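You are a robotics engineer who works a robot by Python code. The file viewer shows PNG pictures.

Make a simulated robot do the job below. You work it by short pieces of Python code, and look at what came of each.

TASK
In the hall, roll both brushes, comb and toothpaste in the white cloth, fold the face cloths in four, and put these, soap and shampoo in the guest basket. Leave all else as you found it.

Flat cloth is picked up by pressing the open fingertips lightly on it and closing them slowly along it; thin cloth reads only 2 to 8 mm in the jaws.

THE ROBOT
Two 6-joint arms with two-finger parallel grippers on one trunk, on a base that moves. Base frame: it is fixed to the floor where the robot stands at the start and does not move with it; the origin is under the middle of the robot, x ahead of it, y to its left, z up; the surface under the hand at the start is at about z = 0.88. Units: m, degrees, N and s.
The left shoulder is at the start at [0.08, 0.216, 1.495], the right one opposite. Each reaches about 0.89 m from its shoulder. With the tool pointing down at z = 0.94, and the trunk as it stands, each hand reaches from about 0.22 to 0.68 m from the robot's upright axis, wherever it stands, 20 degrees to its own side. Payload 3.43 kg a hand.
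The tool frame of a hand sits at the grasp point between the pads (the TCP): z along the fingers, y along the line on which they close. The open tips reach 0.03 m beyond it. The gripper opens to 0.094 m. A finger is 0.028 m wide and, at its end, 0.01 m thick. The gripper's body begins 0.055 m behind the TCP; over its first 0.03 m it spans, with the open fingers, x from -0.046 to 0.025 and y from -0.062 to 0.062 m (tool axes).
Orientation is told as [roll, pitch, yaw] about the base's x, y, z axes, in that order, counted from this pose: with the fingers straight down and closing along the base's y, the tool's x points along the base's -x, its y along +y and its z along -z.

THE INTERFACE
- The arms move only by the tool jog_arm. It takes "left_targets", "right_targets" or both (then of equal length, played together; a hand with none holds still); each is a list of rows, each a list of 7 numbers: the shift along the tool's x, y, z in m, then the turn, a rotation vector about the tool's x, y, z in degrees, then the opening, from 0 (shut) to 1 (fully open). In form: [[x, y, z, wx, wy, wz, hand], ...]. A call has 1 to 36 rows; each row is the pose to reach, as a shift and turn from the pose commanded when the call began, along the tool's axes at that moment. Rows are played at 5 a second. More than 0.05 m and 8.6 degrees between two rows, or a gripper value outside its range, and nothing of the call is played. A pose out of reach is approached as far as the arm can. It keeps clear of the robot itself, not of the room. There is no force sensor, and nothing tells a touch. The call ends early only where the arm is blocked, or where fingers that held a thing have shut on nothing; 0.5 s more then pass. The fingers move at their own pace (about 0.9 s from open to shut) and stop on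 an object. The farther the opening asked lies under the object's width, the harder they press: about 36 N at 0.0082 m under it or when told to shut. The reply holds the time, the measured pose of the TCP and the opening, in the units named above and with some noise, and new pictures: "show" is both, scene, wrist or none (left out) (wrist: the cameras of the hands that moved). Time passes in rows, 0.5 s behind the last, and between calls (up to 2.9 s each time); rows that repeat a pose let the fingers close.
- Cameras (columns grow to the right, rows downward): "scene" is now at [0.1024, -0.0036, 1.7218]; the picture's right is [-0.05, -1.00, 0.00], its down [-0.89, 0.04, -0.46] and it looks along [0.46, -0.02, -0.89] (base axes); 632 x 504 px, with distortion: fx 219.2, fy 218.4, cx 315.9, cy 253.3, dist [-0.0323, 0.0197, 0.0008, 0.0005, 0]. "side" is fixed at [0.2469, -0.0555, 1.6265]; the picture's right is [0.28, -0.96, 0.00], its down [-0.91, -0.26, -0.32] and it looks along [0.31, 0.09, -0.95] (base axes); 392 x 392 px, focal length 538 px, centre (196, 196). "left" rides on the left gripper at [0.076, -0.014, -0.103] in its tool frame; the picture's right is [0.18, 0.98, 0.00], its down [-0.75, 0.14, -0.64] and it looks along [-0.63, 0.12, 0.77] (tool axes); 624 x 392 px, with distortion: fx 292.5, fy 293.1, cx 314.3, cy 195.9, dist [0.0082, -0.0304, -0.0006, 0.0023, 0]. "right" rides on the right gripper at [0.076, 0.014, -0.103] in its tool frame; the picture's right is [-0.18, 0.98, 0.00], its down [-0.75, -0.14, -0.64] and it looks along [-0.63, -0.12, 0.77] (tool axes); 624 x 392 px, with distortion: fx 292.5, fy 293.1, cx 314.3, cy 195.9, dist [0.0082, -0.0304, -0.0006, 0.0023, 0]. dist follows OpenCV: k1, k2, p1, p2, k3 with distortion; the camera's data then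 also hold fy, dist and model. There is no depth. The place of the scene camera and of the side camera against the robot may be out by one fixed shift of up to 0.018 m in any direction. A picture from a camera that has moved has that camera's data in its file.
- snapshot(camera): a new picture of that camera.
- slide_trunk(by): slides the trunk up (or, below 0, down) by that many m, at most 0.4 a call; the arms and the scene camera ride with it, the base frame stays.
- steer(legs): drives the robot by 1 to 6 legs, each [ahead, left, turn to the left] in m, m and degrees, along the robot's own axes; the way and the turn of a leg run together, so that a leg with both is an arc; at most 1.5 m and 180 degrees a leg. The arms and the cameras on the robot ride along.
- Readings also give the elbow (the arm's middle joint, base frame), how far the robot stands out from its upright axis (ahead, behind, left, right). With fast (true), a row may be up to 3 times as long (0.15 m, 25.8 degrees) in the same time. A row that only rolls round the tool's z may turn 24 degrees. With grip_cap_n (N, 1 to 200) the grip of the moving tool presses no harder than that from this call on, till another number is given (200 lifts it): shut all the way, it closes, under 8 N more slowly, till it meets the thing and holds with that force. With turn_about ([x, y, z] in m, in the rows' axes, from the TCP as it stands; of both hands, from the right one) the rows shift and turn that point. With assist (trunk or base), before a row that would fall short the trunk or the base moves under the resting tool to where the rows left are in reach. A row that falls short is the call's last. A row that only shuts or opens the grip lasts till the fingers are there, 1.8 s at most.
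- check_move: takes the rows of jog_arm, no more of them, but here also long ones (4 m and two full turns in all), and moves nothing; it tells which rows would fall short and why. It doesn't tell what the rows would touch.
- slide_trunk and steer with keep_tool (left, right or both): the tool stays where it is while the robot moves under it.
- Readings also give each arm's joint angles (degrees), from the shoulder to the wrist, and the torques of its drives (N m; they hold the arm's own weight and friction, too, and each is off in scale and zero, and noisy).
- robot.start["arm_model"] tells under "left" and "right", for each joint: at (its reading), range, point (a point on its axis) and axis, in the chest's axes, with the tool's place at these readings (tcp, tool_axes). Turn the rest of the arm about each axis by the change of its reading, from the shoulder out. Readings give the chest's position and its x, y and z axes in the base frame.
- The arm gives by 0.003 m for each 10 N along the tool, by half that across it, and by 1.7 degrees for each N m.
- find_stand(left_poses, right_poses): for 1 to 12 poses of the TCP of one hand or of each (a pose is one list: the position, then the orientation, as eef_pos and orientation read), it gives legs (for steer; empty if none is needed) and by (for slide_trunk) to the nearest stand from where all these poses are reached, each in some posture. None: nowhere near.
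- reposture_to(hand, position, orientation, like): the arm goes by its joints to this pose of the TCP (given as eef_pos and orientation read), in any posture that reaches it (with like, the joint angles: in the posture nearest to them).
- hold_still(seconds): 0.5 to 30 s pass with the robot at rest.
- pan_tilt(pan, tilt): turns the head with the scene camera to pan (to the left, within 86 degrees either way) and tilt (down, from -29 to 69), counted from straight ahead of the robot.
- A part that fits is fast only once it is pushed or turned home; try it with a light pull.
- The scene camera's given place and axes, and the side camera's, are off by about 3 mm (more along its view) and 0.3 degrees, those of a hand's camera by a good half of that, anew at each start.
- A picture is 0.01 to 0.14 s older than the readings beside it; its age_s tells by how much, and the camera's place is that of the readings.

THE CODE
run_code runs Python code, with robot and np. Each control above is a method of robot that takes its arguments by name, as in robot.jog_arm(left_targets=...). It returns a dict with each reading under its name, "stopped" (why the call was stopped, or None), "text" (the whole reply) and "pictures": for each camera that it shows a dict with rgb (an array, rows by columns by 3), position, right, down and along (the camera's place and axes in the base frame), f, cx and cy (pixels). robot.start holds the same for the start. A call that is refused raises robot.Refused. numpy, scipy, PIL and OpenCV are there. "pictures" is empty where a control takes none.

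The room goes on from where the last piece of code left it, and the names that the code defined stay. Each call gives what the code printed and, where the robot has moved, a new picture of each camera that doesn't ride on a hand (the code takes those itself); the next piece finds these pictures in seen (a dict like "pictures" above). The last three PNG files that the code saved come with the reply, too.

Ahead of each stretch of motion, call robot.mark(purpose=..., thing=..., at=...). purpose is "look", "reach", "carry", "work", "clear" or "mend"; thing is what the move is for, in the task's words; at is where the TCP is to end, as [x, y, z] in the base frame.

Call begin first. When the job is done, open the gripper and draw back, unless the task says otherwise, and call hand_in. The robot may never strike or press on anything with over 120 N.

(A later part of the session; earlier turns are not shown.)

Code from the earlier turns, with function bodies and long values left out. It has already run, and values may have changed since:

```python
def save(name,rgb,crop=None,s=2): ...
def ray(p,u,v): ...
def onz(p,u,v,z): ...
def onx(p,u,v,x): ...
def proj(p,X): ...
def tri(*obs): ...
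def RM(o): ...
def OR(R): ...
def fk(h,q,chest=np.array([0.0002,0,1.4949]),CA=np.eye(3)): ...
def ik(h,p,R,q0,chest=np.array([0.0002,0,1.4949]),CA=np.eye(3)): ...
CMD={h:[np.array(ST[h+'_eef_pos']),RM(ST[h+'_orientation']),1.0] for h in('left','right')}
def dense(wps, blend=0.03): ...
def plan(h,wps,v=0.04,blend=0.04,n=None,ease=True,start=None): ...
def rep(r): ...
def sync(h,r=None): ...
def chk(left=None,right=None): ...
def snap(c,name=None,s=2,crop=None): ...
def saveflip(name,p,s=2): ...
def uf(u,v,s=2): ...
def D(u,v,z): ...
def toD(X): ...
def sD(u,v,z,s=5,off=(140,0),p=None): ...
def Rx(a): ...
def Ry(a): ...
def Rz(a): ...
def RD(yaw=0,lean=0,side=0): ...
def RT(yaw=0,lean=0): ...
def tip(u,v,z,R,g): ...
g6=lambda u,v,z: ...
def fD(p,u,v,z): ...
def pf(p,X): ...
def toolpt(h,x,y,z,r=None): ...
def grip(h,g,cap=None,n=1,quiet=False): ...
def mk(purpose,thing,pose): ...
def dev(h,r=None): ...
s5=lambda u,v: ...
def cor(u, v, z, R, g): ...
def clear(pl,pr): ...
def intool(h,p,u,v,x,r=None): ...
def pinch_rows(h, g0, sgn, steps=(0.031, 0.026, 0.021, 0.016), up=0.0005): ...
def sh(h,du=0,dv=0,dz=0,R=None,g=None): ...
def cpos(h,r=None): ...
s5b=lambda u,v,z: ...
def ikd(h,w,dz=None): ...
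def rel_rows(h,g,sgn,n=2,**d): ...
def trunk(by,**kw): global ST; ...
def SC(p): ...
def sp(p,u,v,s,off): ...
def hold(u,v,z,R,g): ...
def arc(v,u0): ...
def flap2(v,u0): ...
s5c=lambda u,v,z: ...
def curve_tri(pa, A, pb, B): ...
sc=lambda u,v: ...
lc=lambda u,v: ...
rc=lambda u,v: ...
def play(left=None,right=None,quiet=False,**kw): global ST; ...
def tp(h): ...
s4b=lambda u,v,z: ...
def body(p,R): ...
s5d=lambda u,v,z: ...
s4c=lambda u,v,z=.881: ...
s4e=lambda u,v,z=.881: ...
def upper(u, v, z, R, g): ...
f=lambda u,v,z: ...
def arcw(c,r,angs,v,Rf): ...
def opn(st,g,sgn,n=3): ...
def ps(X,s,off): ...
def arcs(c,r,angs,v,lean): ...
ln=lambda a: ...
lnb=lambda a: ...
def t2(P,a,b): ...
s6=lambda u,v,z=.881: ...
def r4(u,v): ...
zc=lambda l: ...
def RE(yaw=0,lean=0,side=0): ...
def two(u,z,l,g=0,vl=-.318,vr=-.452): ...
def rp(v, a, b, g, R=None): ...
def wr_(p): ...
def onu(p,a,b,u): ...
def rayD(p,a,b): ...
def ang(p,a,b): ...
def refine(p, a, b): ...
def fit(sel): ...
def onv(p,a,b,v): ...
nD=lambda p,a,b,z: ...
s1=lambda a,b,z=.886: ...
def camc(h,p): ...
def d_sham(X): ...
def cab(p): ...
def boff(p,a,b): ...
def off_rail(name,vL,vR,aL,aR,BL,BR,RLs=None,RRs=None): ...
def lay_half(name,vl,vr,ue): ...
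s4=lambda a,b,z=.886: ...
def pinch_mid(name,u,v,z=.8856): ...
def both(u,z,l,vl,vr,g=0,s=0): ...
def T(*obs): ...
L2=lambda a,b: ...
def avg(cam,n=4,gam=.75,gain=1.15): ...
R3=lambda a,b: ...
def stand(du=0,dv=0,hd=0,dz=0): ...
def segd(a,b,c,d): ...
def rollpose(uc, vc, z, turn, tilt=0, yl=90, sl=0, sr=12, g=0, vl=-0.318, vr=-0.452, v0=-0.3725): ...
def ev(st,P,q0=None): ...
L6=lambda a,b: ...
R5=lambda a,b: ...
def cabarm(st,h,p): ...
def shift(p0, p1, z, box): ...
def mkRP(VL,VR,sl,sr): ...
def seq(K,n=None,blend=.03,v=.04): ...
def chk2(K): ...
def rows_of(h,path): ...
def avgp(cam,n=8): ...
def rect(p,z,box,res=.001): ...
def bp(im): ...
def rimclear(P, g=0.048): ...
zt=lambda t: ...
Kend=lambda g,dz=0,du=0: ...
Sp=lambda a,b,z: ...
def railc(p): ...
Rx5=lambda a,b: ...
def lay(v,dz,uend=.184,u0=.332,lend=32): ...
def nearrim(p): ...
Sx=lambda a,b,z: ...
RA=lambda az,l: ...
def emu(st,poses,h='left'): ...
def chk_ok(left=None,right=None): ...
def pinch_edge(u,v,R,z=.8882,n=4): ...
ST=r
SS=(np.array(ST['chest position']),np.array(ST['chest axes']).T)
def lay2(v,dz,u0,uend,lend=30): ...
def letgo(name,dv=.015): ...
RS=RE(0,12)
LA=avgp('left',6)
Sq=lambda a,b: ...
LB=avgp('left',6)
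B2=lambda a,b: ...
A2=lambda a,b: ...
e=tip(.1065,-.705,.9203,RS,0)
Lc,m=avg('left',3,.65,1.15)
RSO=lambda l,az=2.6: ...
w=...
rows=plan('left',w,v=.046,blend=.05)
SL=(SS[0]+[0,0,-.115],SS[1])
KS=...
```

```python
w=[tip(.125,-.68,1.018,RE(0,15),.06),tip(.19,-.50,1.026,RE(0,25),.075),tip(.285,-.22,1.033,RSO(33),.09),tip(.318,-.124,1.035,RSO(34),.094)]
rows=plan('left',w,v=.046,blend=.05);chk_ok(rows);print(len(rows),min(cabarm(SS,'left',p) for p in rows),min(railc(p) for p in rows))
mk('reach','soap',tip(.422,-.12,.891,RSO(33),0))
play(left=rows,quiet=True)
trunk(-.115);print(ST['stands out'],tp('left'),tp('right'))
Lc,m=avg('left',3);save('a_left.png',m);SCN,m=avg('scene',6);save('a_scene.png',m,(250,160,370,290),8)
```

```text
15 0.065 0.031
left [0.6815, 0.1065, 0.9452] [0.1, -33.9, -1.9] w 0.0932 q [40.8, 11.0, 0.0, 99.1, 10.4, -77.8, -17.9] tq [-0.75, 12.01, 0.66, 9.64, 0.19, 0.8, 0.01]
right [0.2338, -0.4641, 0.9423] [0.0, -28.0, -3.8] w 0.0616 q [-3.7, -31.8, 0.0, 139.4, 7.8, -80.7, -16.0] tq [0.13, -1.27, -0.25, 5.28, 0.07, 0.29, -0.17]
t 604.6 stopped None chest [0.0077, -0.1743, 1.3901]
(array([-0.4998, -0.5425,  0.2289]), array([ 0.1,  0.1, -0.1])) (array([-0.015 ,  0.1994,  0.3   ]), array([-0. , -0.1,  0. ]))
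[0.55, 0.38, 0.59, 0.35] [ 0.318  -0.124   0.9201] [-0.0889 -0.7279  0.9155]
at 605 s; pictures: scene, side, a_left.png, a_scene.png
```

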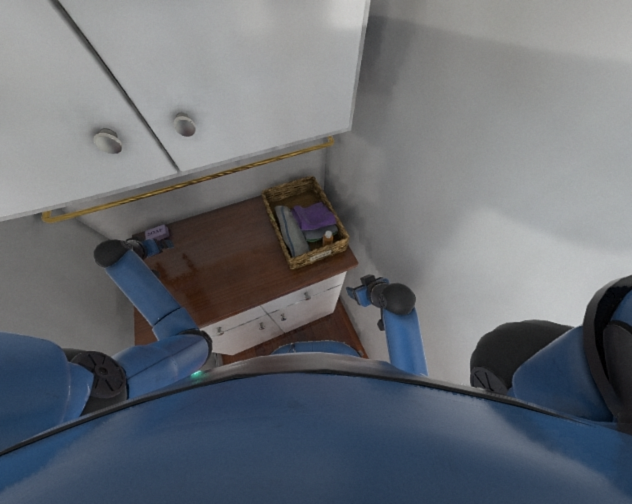

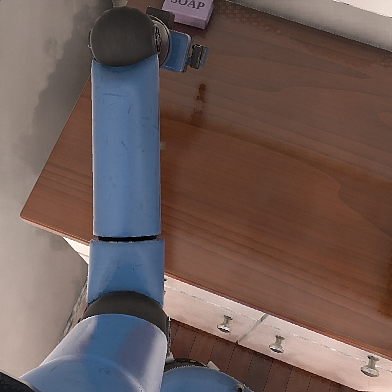

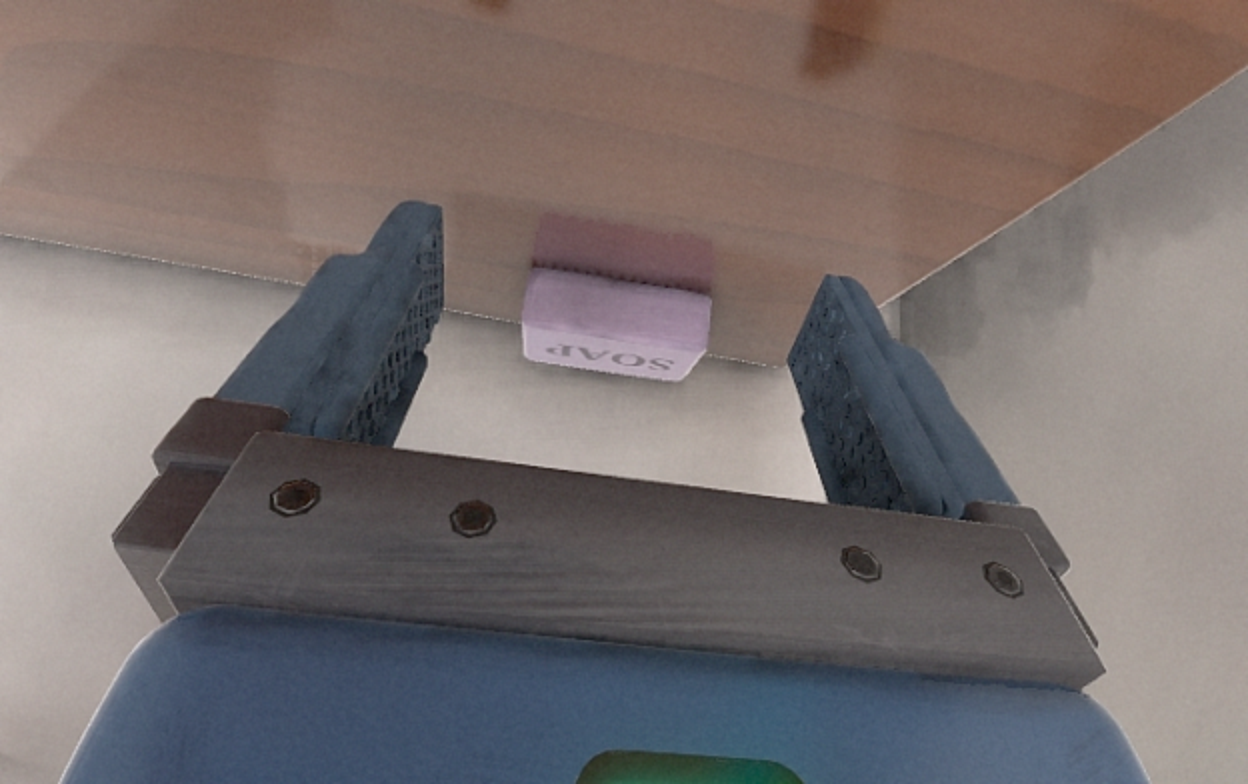

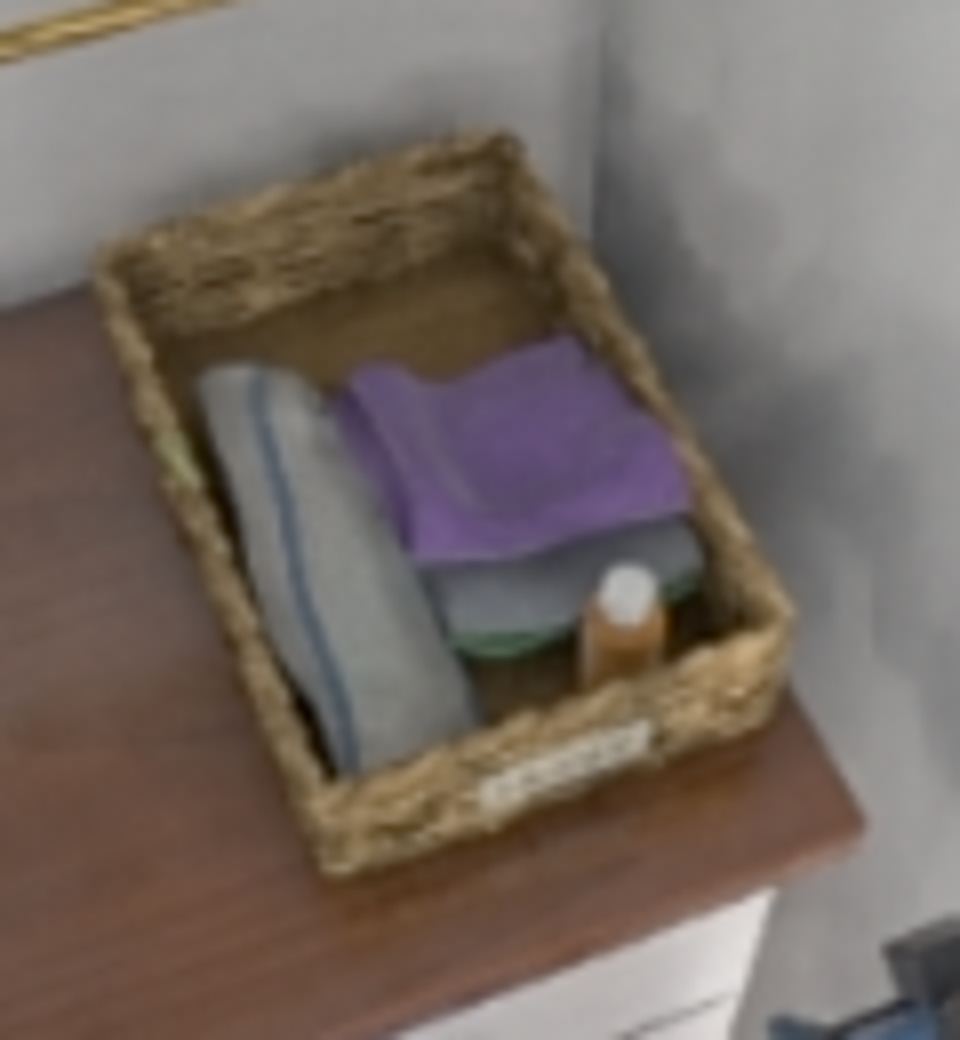

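```python
print('foot',nD(Lc,530,268,.88),nD(Lc,712,297,.88))
print('top near',onu(Lc,524/2-.25,322/2-.25,.392),onu(Lc,707/2-.25,346/2-.25,.389))
print('top far',nD(Lc,528,360,.904),nD(Lc,684,381,.904),'table back',nD(Lc,460,312,.88),nD(Lc,770,365,.88))
```

```text
foot [ 0.3925 -0.1536  0.88  ] [ 0.3885 -0.0804  0.88  ]
top near [ 0.392 -0.152  0.903] [ 0.389 -0.081  0.901]
top far [ 0.4329 -0.1495  0.904 ] [ 0.4272 -0.0789  0.904 ] table back [ 0.4501 -0.1849  0.88  ] [ 0.4505 -0.0276  0.88  ]
at 605 s; pictures: none, as the robot has not moved
```

```python
Rg=RSO(33,3.1);gp=lambda g:tip(.421,-.1152,.891,Rg,g)
rows=plan('left',[tip(.375,-.1178,.908,Rg,.094),tip(.405,-.116,.895,Rg,.094),gp(.094)],v=.025,blend=.02)+[gp(g) for g in(.085,.076,.055,.055)]
chk_ok(rows);print(min(np.hypot(wr_(p)[0]-.357,wr_(p)[2]-1.123) for p in rows))
play(left=rows,grip_cap_n=12);print(dev('left'))
Lc=snap('left','a_left.png')
```

```text
0.07273021727172187
left [0.7851, 0.1073, 0.916] [-0.2, -33.1, -1.3] w 0.0749 q [37.5, 27.3, 0.0, 69.9, 9.0, -65.3, -16.2] tq [-0.74, 17.42, 0.59, 10.33, 0.13, 0.77, 0.03]
right [0.2339, -0.4642, 0.9418] [0.0, -27.9, -3.8] w 0.0616 q [-3.6, -31.8, 0.0, 139.3, 7.8, -80.7, -16.0] tq [0.13, -0.96, -0.27, 5.31, 0.06, 0.24, -0.13]
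t 608.2 stopped None chest [0.0079, -0.1743, 1.3901]
(array([-0.6947, -0.6543, -0.1601]), array([-0.2, -0.1, -0.2]))
at 608 s; pictures: scene, side, a_left.png
```

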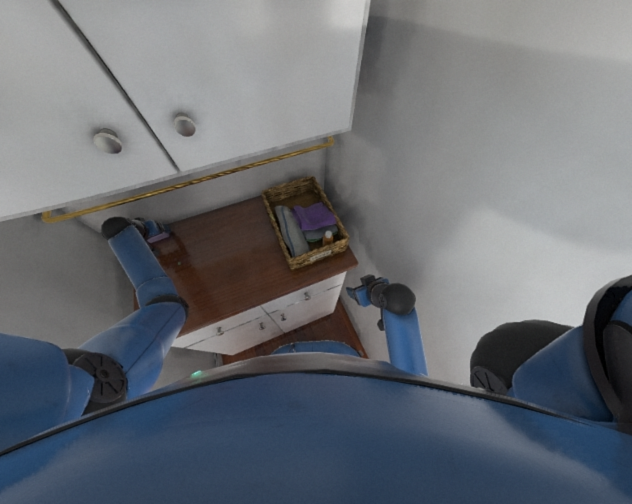

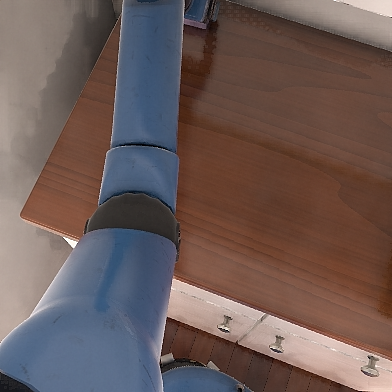

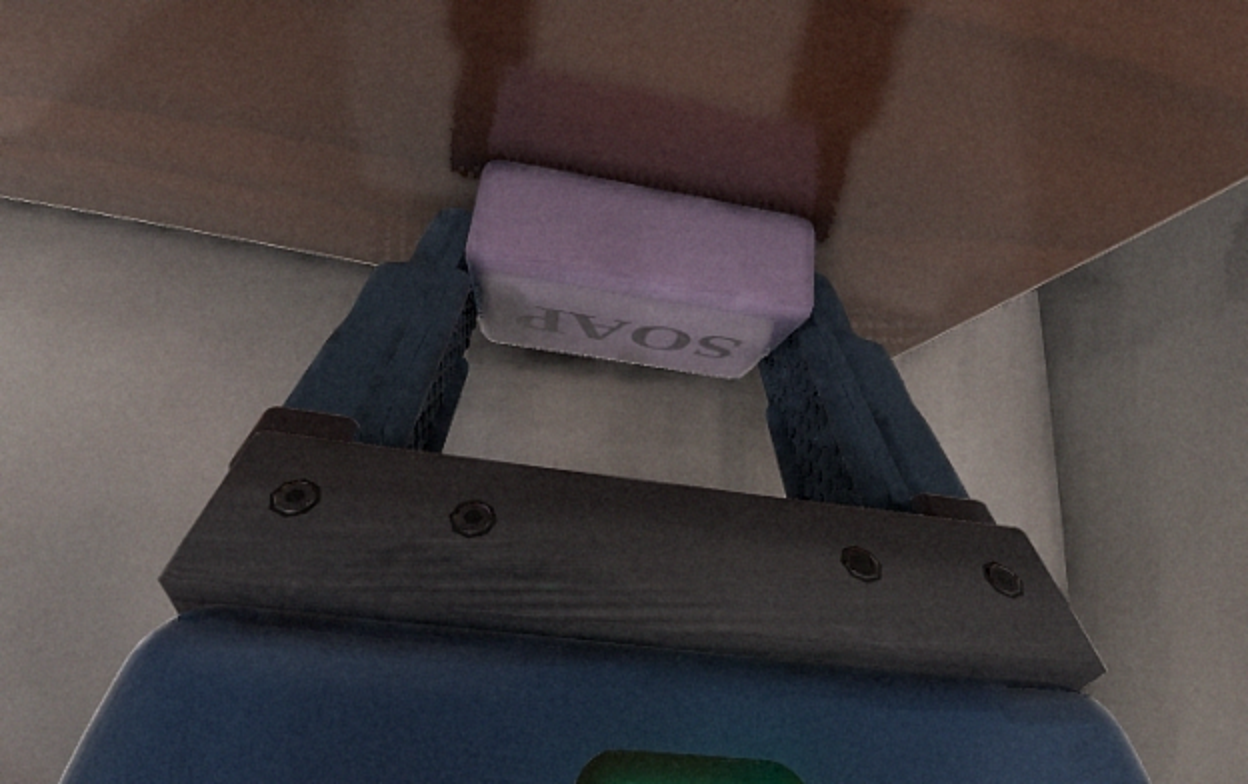

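```python
SL=(np.array(ST['chest position']),np.array(ST['chest axes']).T)
G=.055;R33=RSO(33,0)
w=[tip(.408,-.117,.908,Rg,G),tip(.35,-.18,.95,Rg,G),tip(.322,-.38,.99,R33,G),tip(.325,-.56,.998,R33,G),tip(.335,-.675,.995,R33,G),tip(.345,-.695,.975,R33,G)]
rows=plan('left',w,v=.04,blend=.04);chk_ok(rows);print(len(rows),min(cabarm(SL,'left',p) for p in rows),min(railc(p) for p in rows),min(np.hypot(wr_(p)[0]-.357,wr_(p)[2]-1.123) for p in rows))
mk('carry','soap',tip(.362,-.695,.899,R33,0))
play(left=rows)
Lc,m=avg('left',4,.65,1.15);save('a_left.png',m)
```

```text
18 0.101 0.03 0.0776166258386234
left [0.6662, -0.4647, 1.0004] [0.0, -32.9, -4.2] w 0.0749 q [-25.1, 42.4, 0.0, 58.8, -23.1, -77.7, 45.2] tq [-0.75, 21.08, 0.69, 10.51, -0.58, 0.55, 0.02]
right [0.2341, -0.4642, 0.9417] [0.0, -27.9, -3.8] w 0.0616 q [-3.7, -31.8, 0.0, 139.3, 7.8, -80.7, -16.0] tq [0.3, -0.48, -0.39, 5.27, 0.07, 0.23, -0.14]
t 612.3 stopped None chest [0.0082, -0.1745, 1.3901]
at 612 s; pictures: scene, side, a_left.png
```

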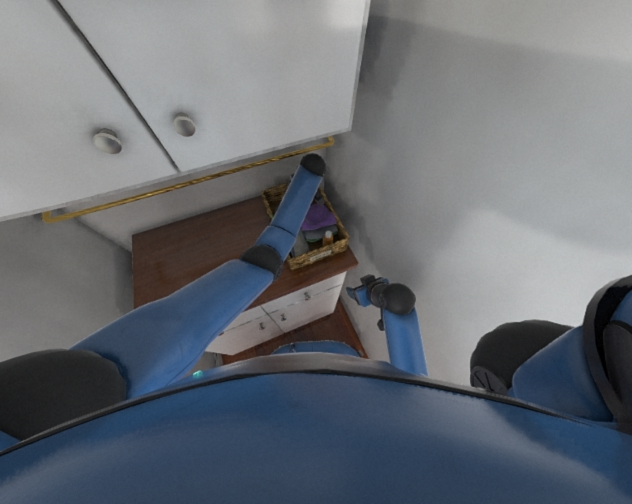

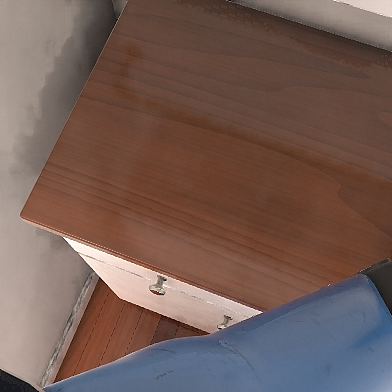

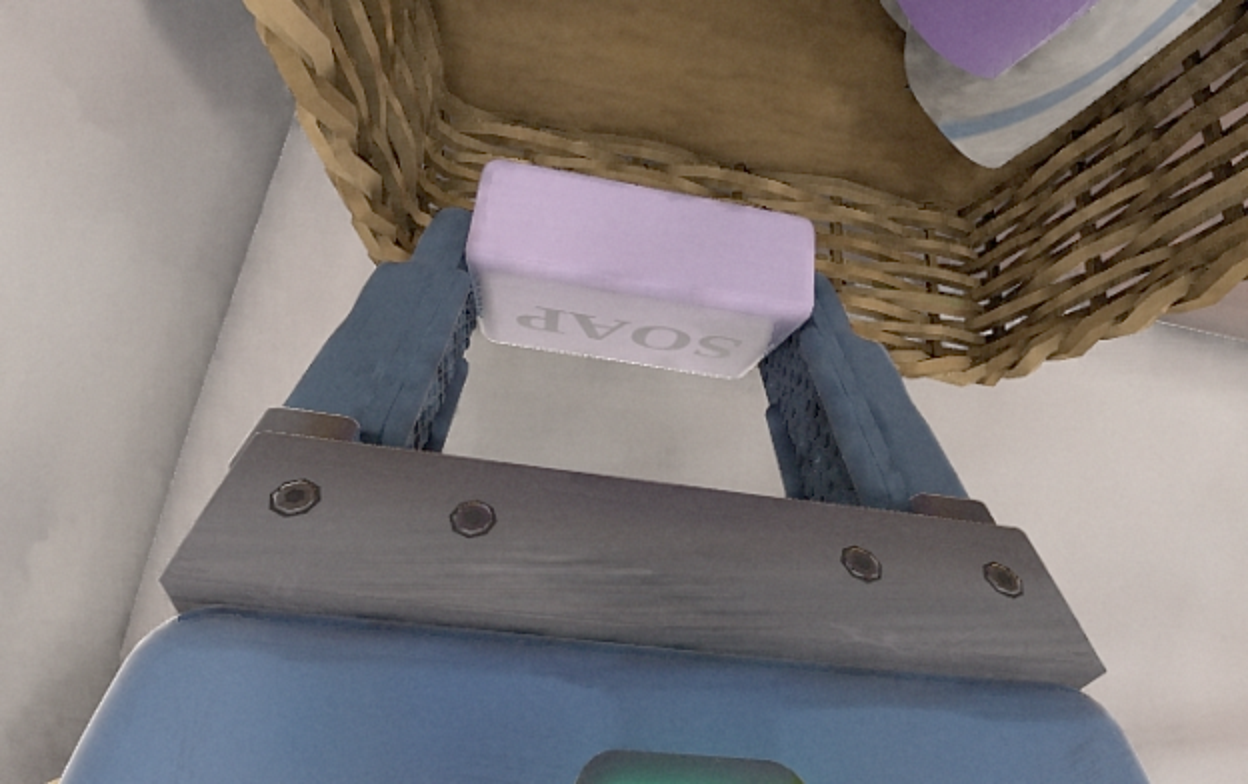

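```python
ep=lambda g:tip(.364,-.695,.8993,R33,g)
rows=plan('left',[tip(.359,-.695,.935,R33,G),ep(G)],v=.018,blend=.02);chk_ok(rows);print(min(railc(p) for p in rows))
play(left=rows,quiet=True);print(dev('left'),ST['left_width'])
Lc=snap('left','a_left0.png')
w=[tip(.356,-.695,.93,R33,.086),tip(.335,-.70,.98,RSO(29,0),.086),tip(.275,-.725,1.0,RSO(13,0),.086)]
rows=[ep(g) for g in(.08,.086,.086)];rows+=plan('left',w,v=.032,blend=.03,start=rows[-1]);chk_ok(rows)
print(min(railc(p) for p in rows),min(cabarm(SL,'left',p) for p in rows))
assert np.linalg.norm(dev('left')[0])<3
mk('clear','soap',w[-1]);play(left=rows)
Lc,m=avg('left',8,.6,1.2);save('a_left.png',m);save('a_zoom.png',m,(190,0,400,150),6)
```

```text
0.041
(array([-1.2092, -0.8823,  0.0399]), array([-0.1,  0.1,  0. ])) 0.0749
0.039 0.065
left [0.6029, -0.4904, 1.0294] [0.2, -13.0, -4.5] w 0.0858 q [-26.9, 49.3, 0.0, 55.9, -9.6, -96.2, 44.7] tq [-0.77, 22.38, 0.63, 8.99, -0.22, 0.25, 0.03]
right [0.2339, -0.4644, 0.9417] [0.0, -27.9, -3.8] w 0.0616 q [-3.7, -31.8, 0.0, 139.3, 7.8, -80.7, -16.0] tq [0.17, -1.02, -0.33, 5.46, 0.05, 0.22, -0.15]
t 616.4 stopped None chest [0.0079, -0.1747, 1.3901]
at 616 s; pictures: scene, side, a_left0.png, a_left.png, a_zoom.png
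```

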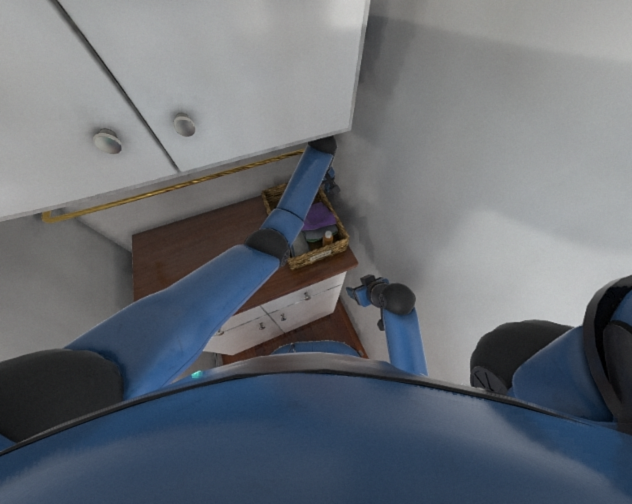

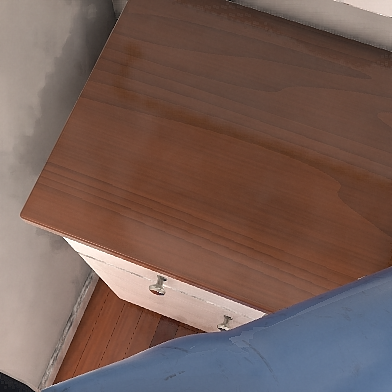

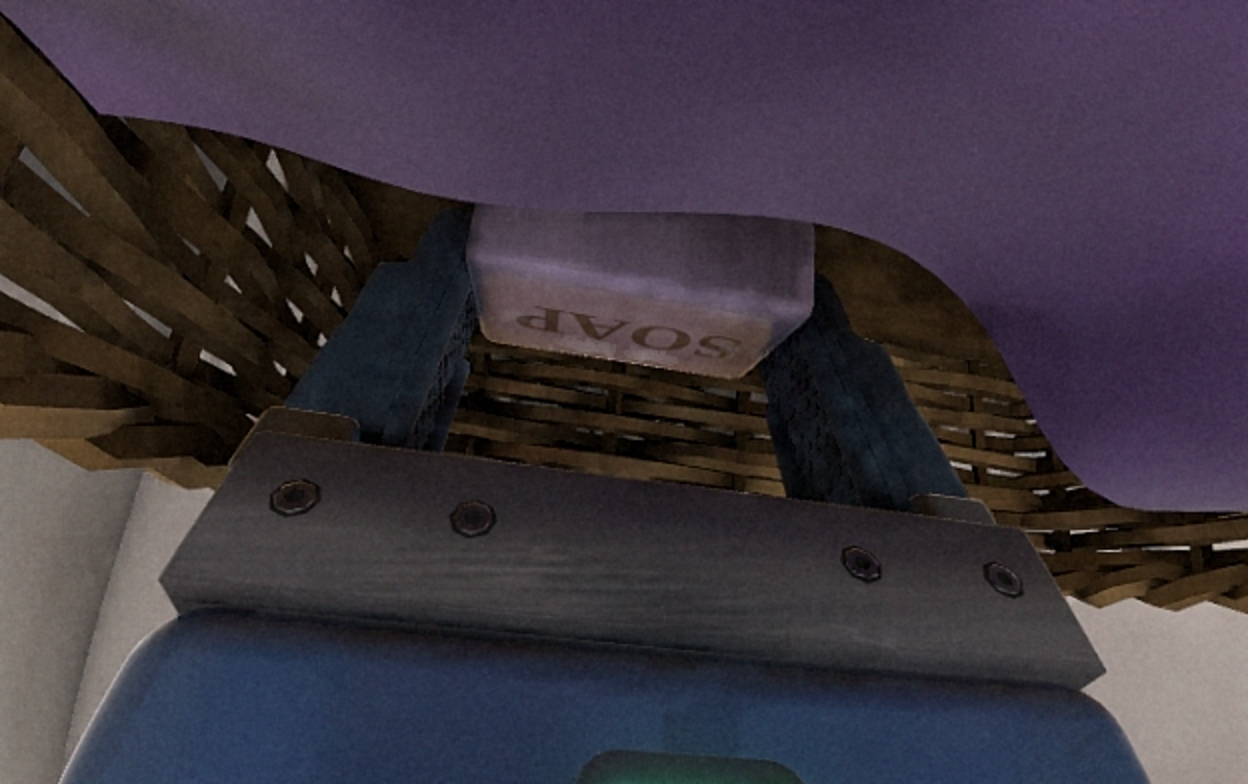

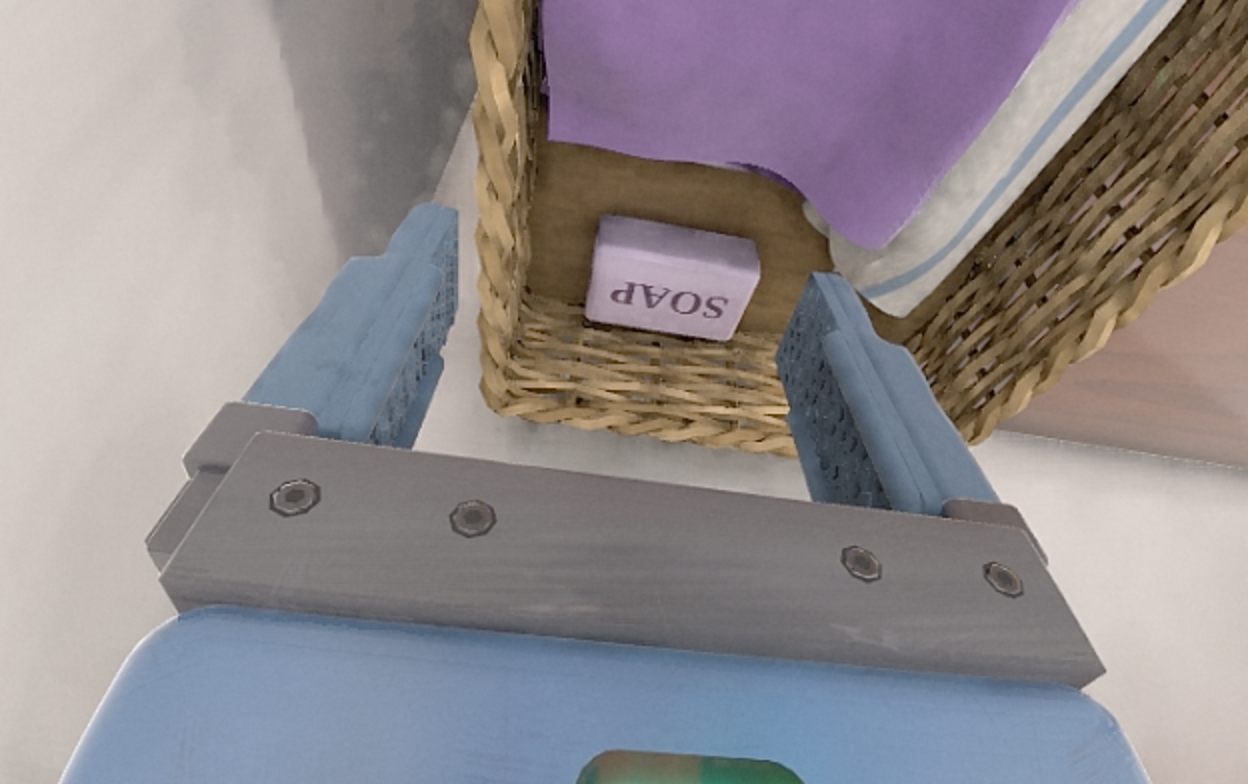

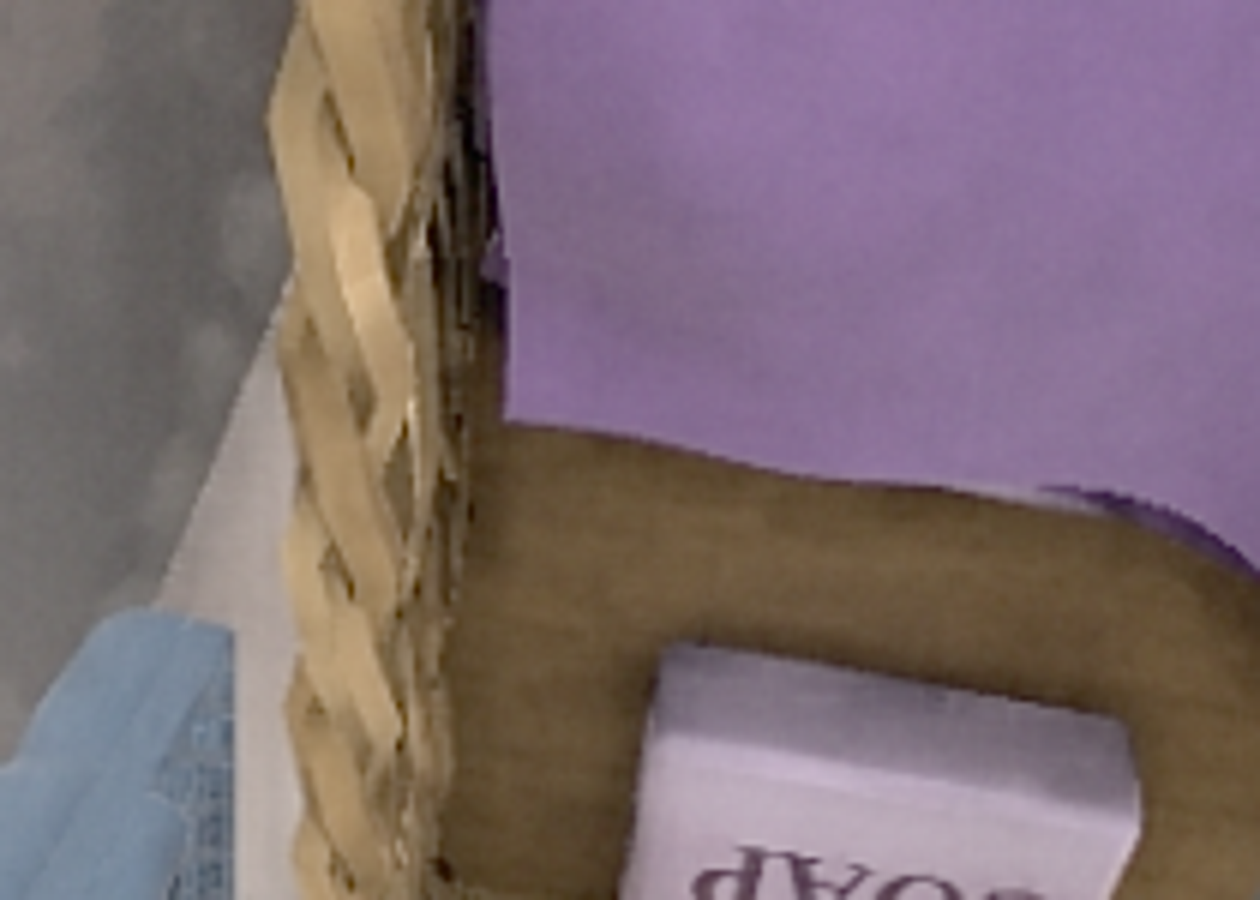

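```python
w=[tip(.262,-.66,1.012,RSO(20,0),.09),tip(.225,-.48,1.01,RSO(30,0),.094),tip(.19,-.33,.995,RSO(35,0),.094)]
rows=plan('left',w,v=.045,blend=.05);pr=[(CMD['right'][0],CMD['right'][1],1.0)];chk_ok(rows,pr)
print(min(cabarm(SL,'left',p) for p in rows),ev(SL,(rows[-1],CMD['right'])))
mk('clear','guest basket',w[-1]);play(left=rows,right=pr)
SCN,m=avg('scene',8);save('a_scene.png',m,(250,160,370,290),8);save('a_wide.png',m,(100,100,420,380),3.5)
Lc,m=avg('left',4,.65,1.15);save('a_left.png',m)
```

```text
0.063 ([(np.True_, 12, 135, -92, 8), (np.True_, 8, 139, -80, -16)], 0.435)
left [0.5371, -0.0884, 1.0196] [0.0, -35.0, -4.4] w 0.0917 q [8.6, -8.3, 0.0, 135.2, -6.3, -92.5, 8.7] tq [-1.38, 6.22, 0.54, 8.82, -0.27, 0.71, 0.07]
right [0.2334, -0.4645, 0.9419] [0.0, -27.9, -3.8] w 0.0936 q [-3.5, -31.8, 0.0, 139.3, 7.9, -80.7, -16.2] tq [-0.13, -1.15, -0.35, 5.41, 0.0, 0.23, -0.11]
t 618.9 stopped None chest [0.0078, -0.1743, 1.3901]
at 619 s; pictures: scene, side, a_scene.png, a_wide.png, a_left.png
```

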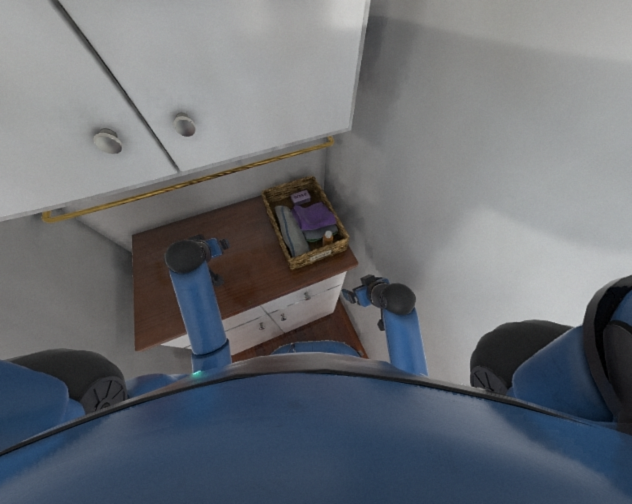

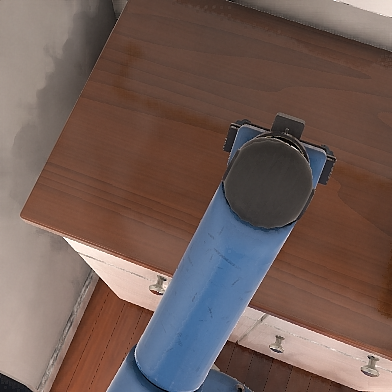

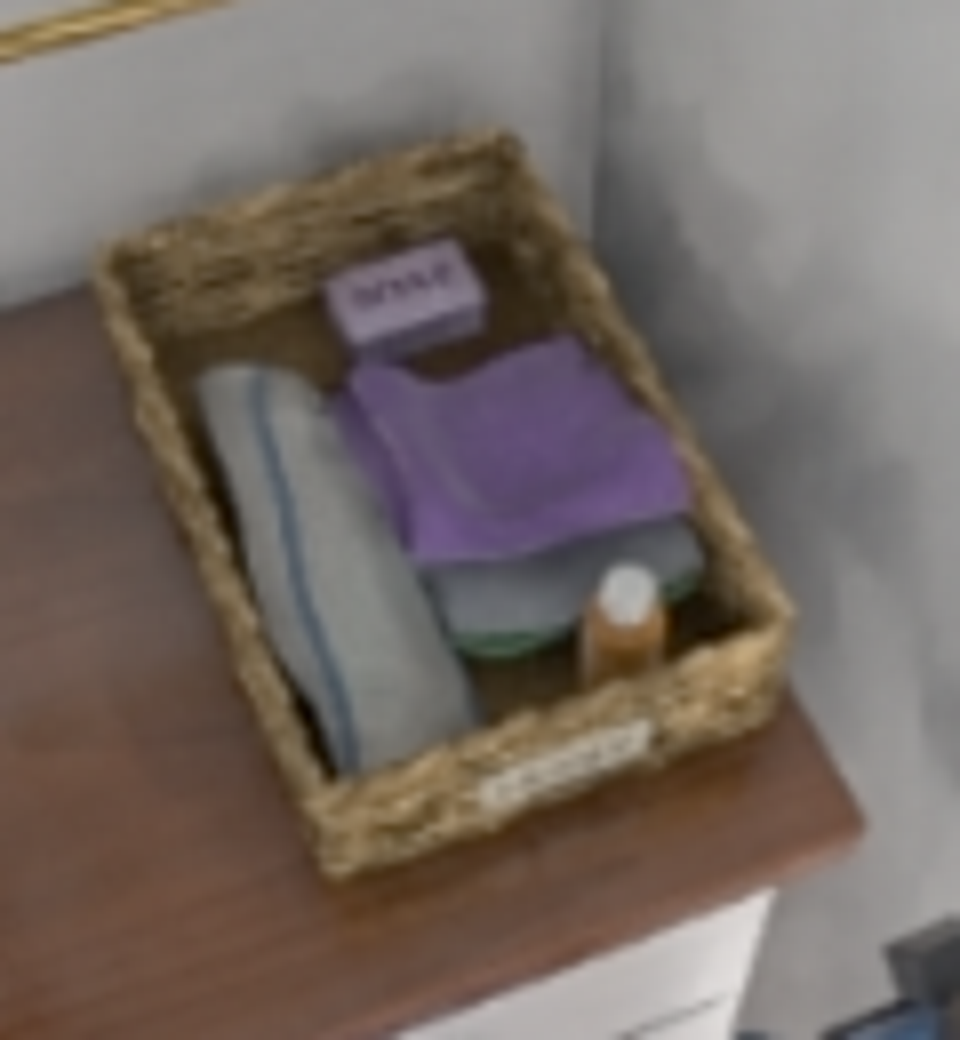

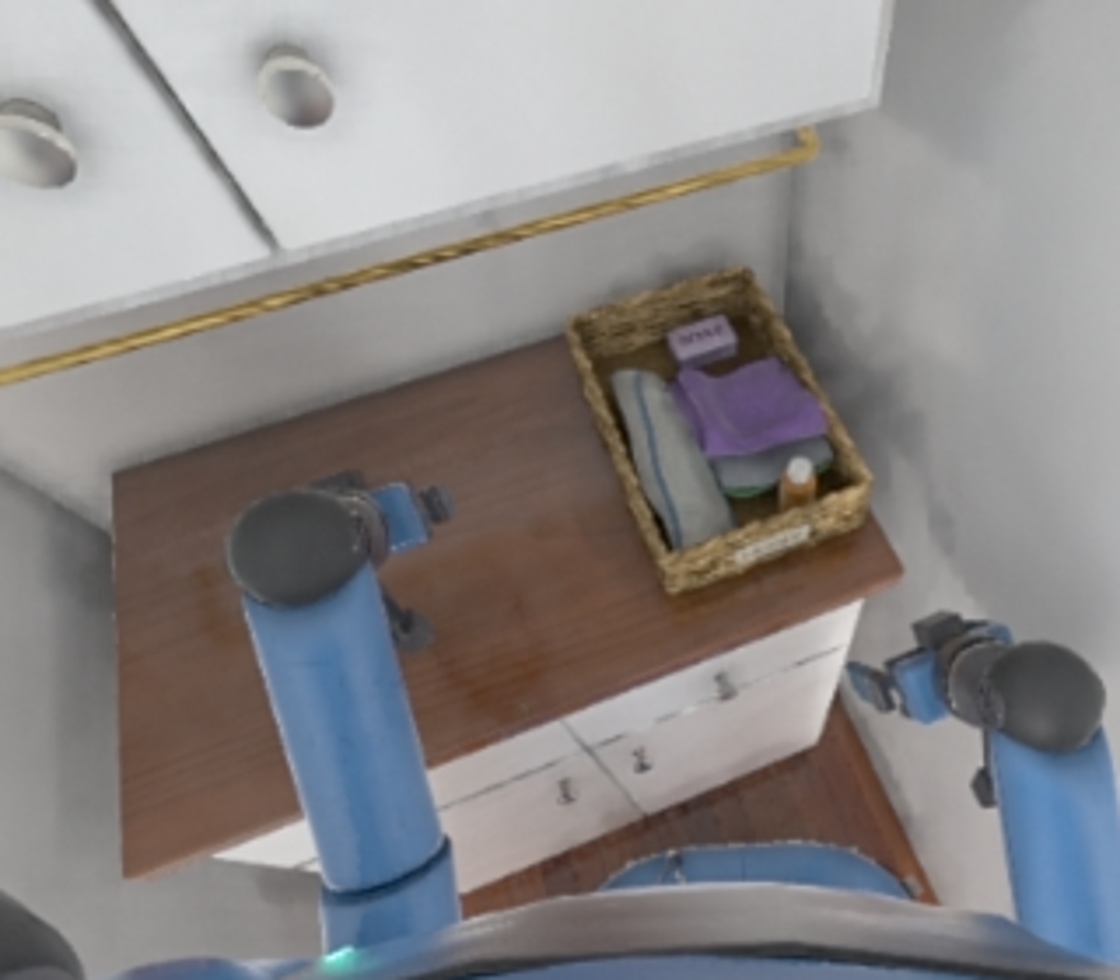

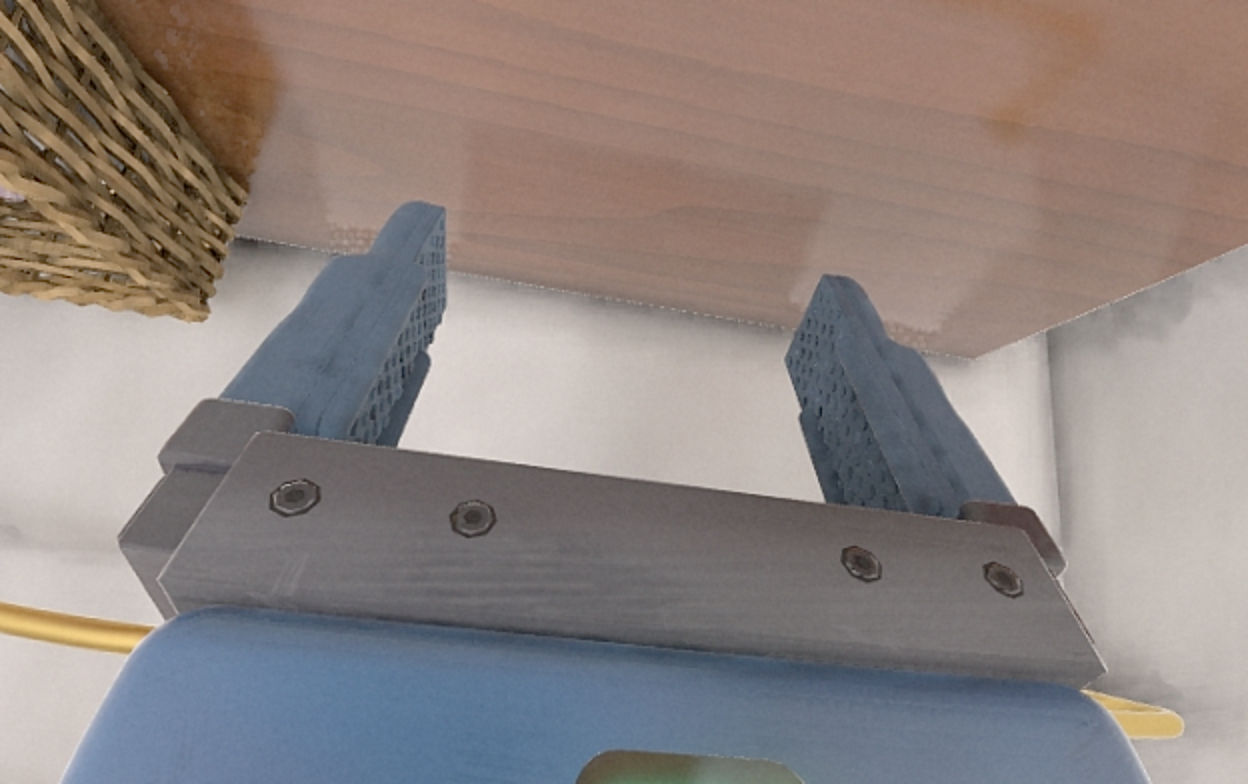

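```python
P0=robot.start['pictures'];print(P0.keys())
save('a_start.png',P0['scene']['rgb'],(170,130,470,350),4);save('a_start_side.png',P0['side']['rgb'],None,2)
Sw=lambda a,b:toD(onz(*sp(SCN,a,b,8,(250,160)),.96)).round(3)
print('basket rim now',Sw(105,262),Sw(510,140),Sw(322,812),Sw(785,612))
```

```text
dict_keys(['scene', 'right', 'left', 'side'])
basket rim now [ 0.395 -0.543  0.96 ] [ 0.395 -0.761  0.96 ] [ 0.066 -0.541  0.96 ] [ 0.08  -0.763  0.96 ]
at 619 s; pictures: a_start.png, a_start_side.png
```

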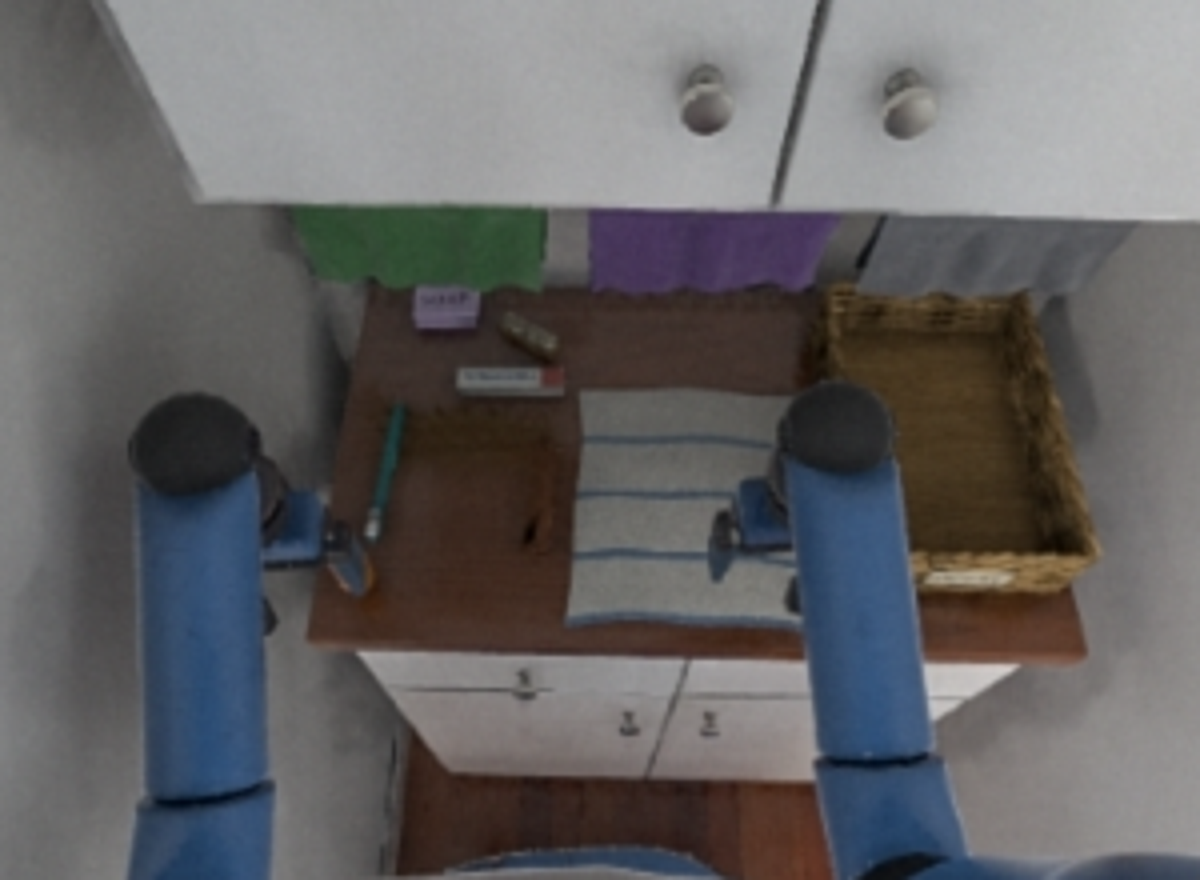

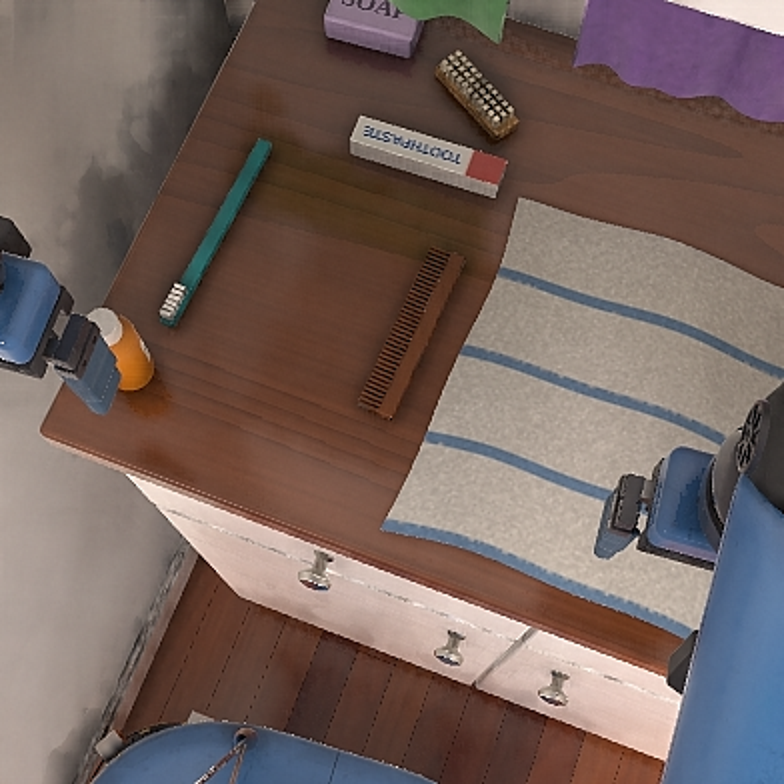

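Request:
hand_in()

```text
Handed in.
```

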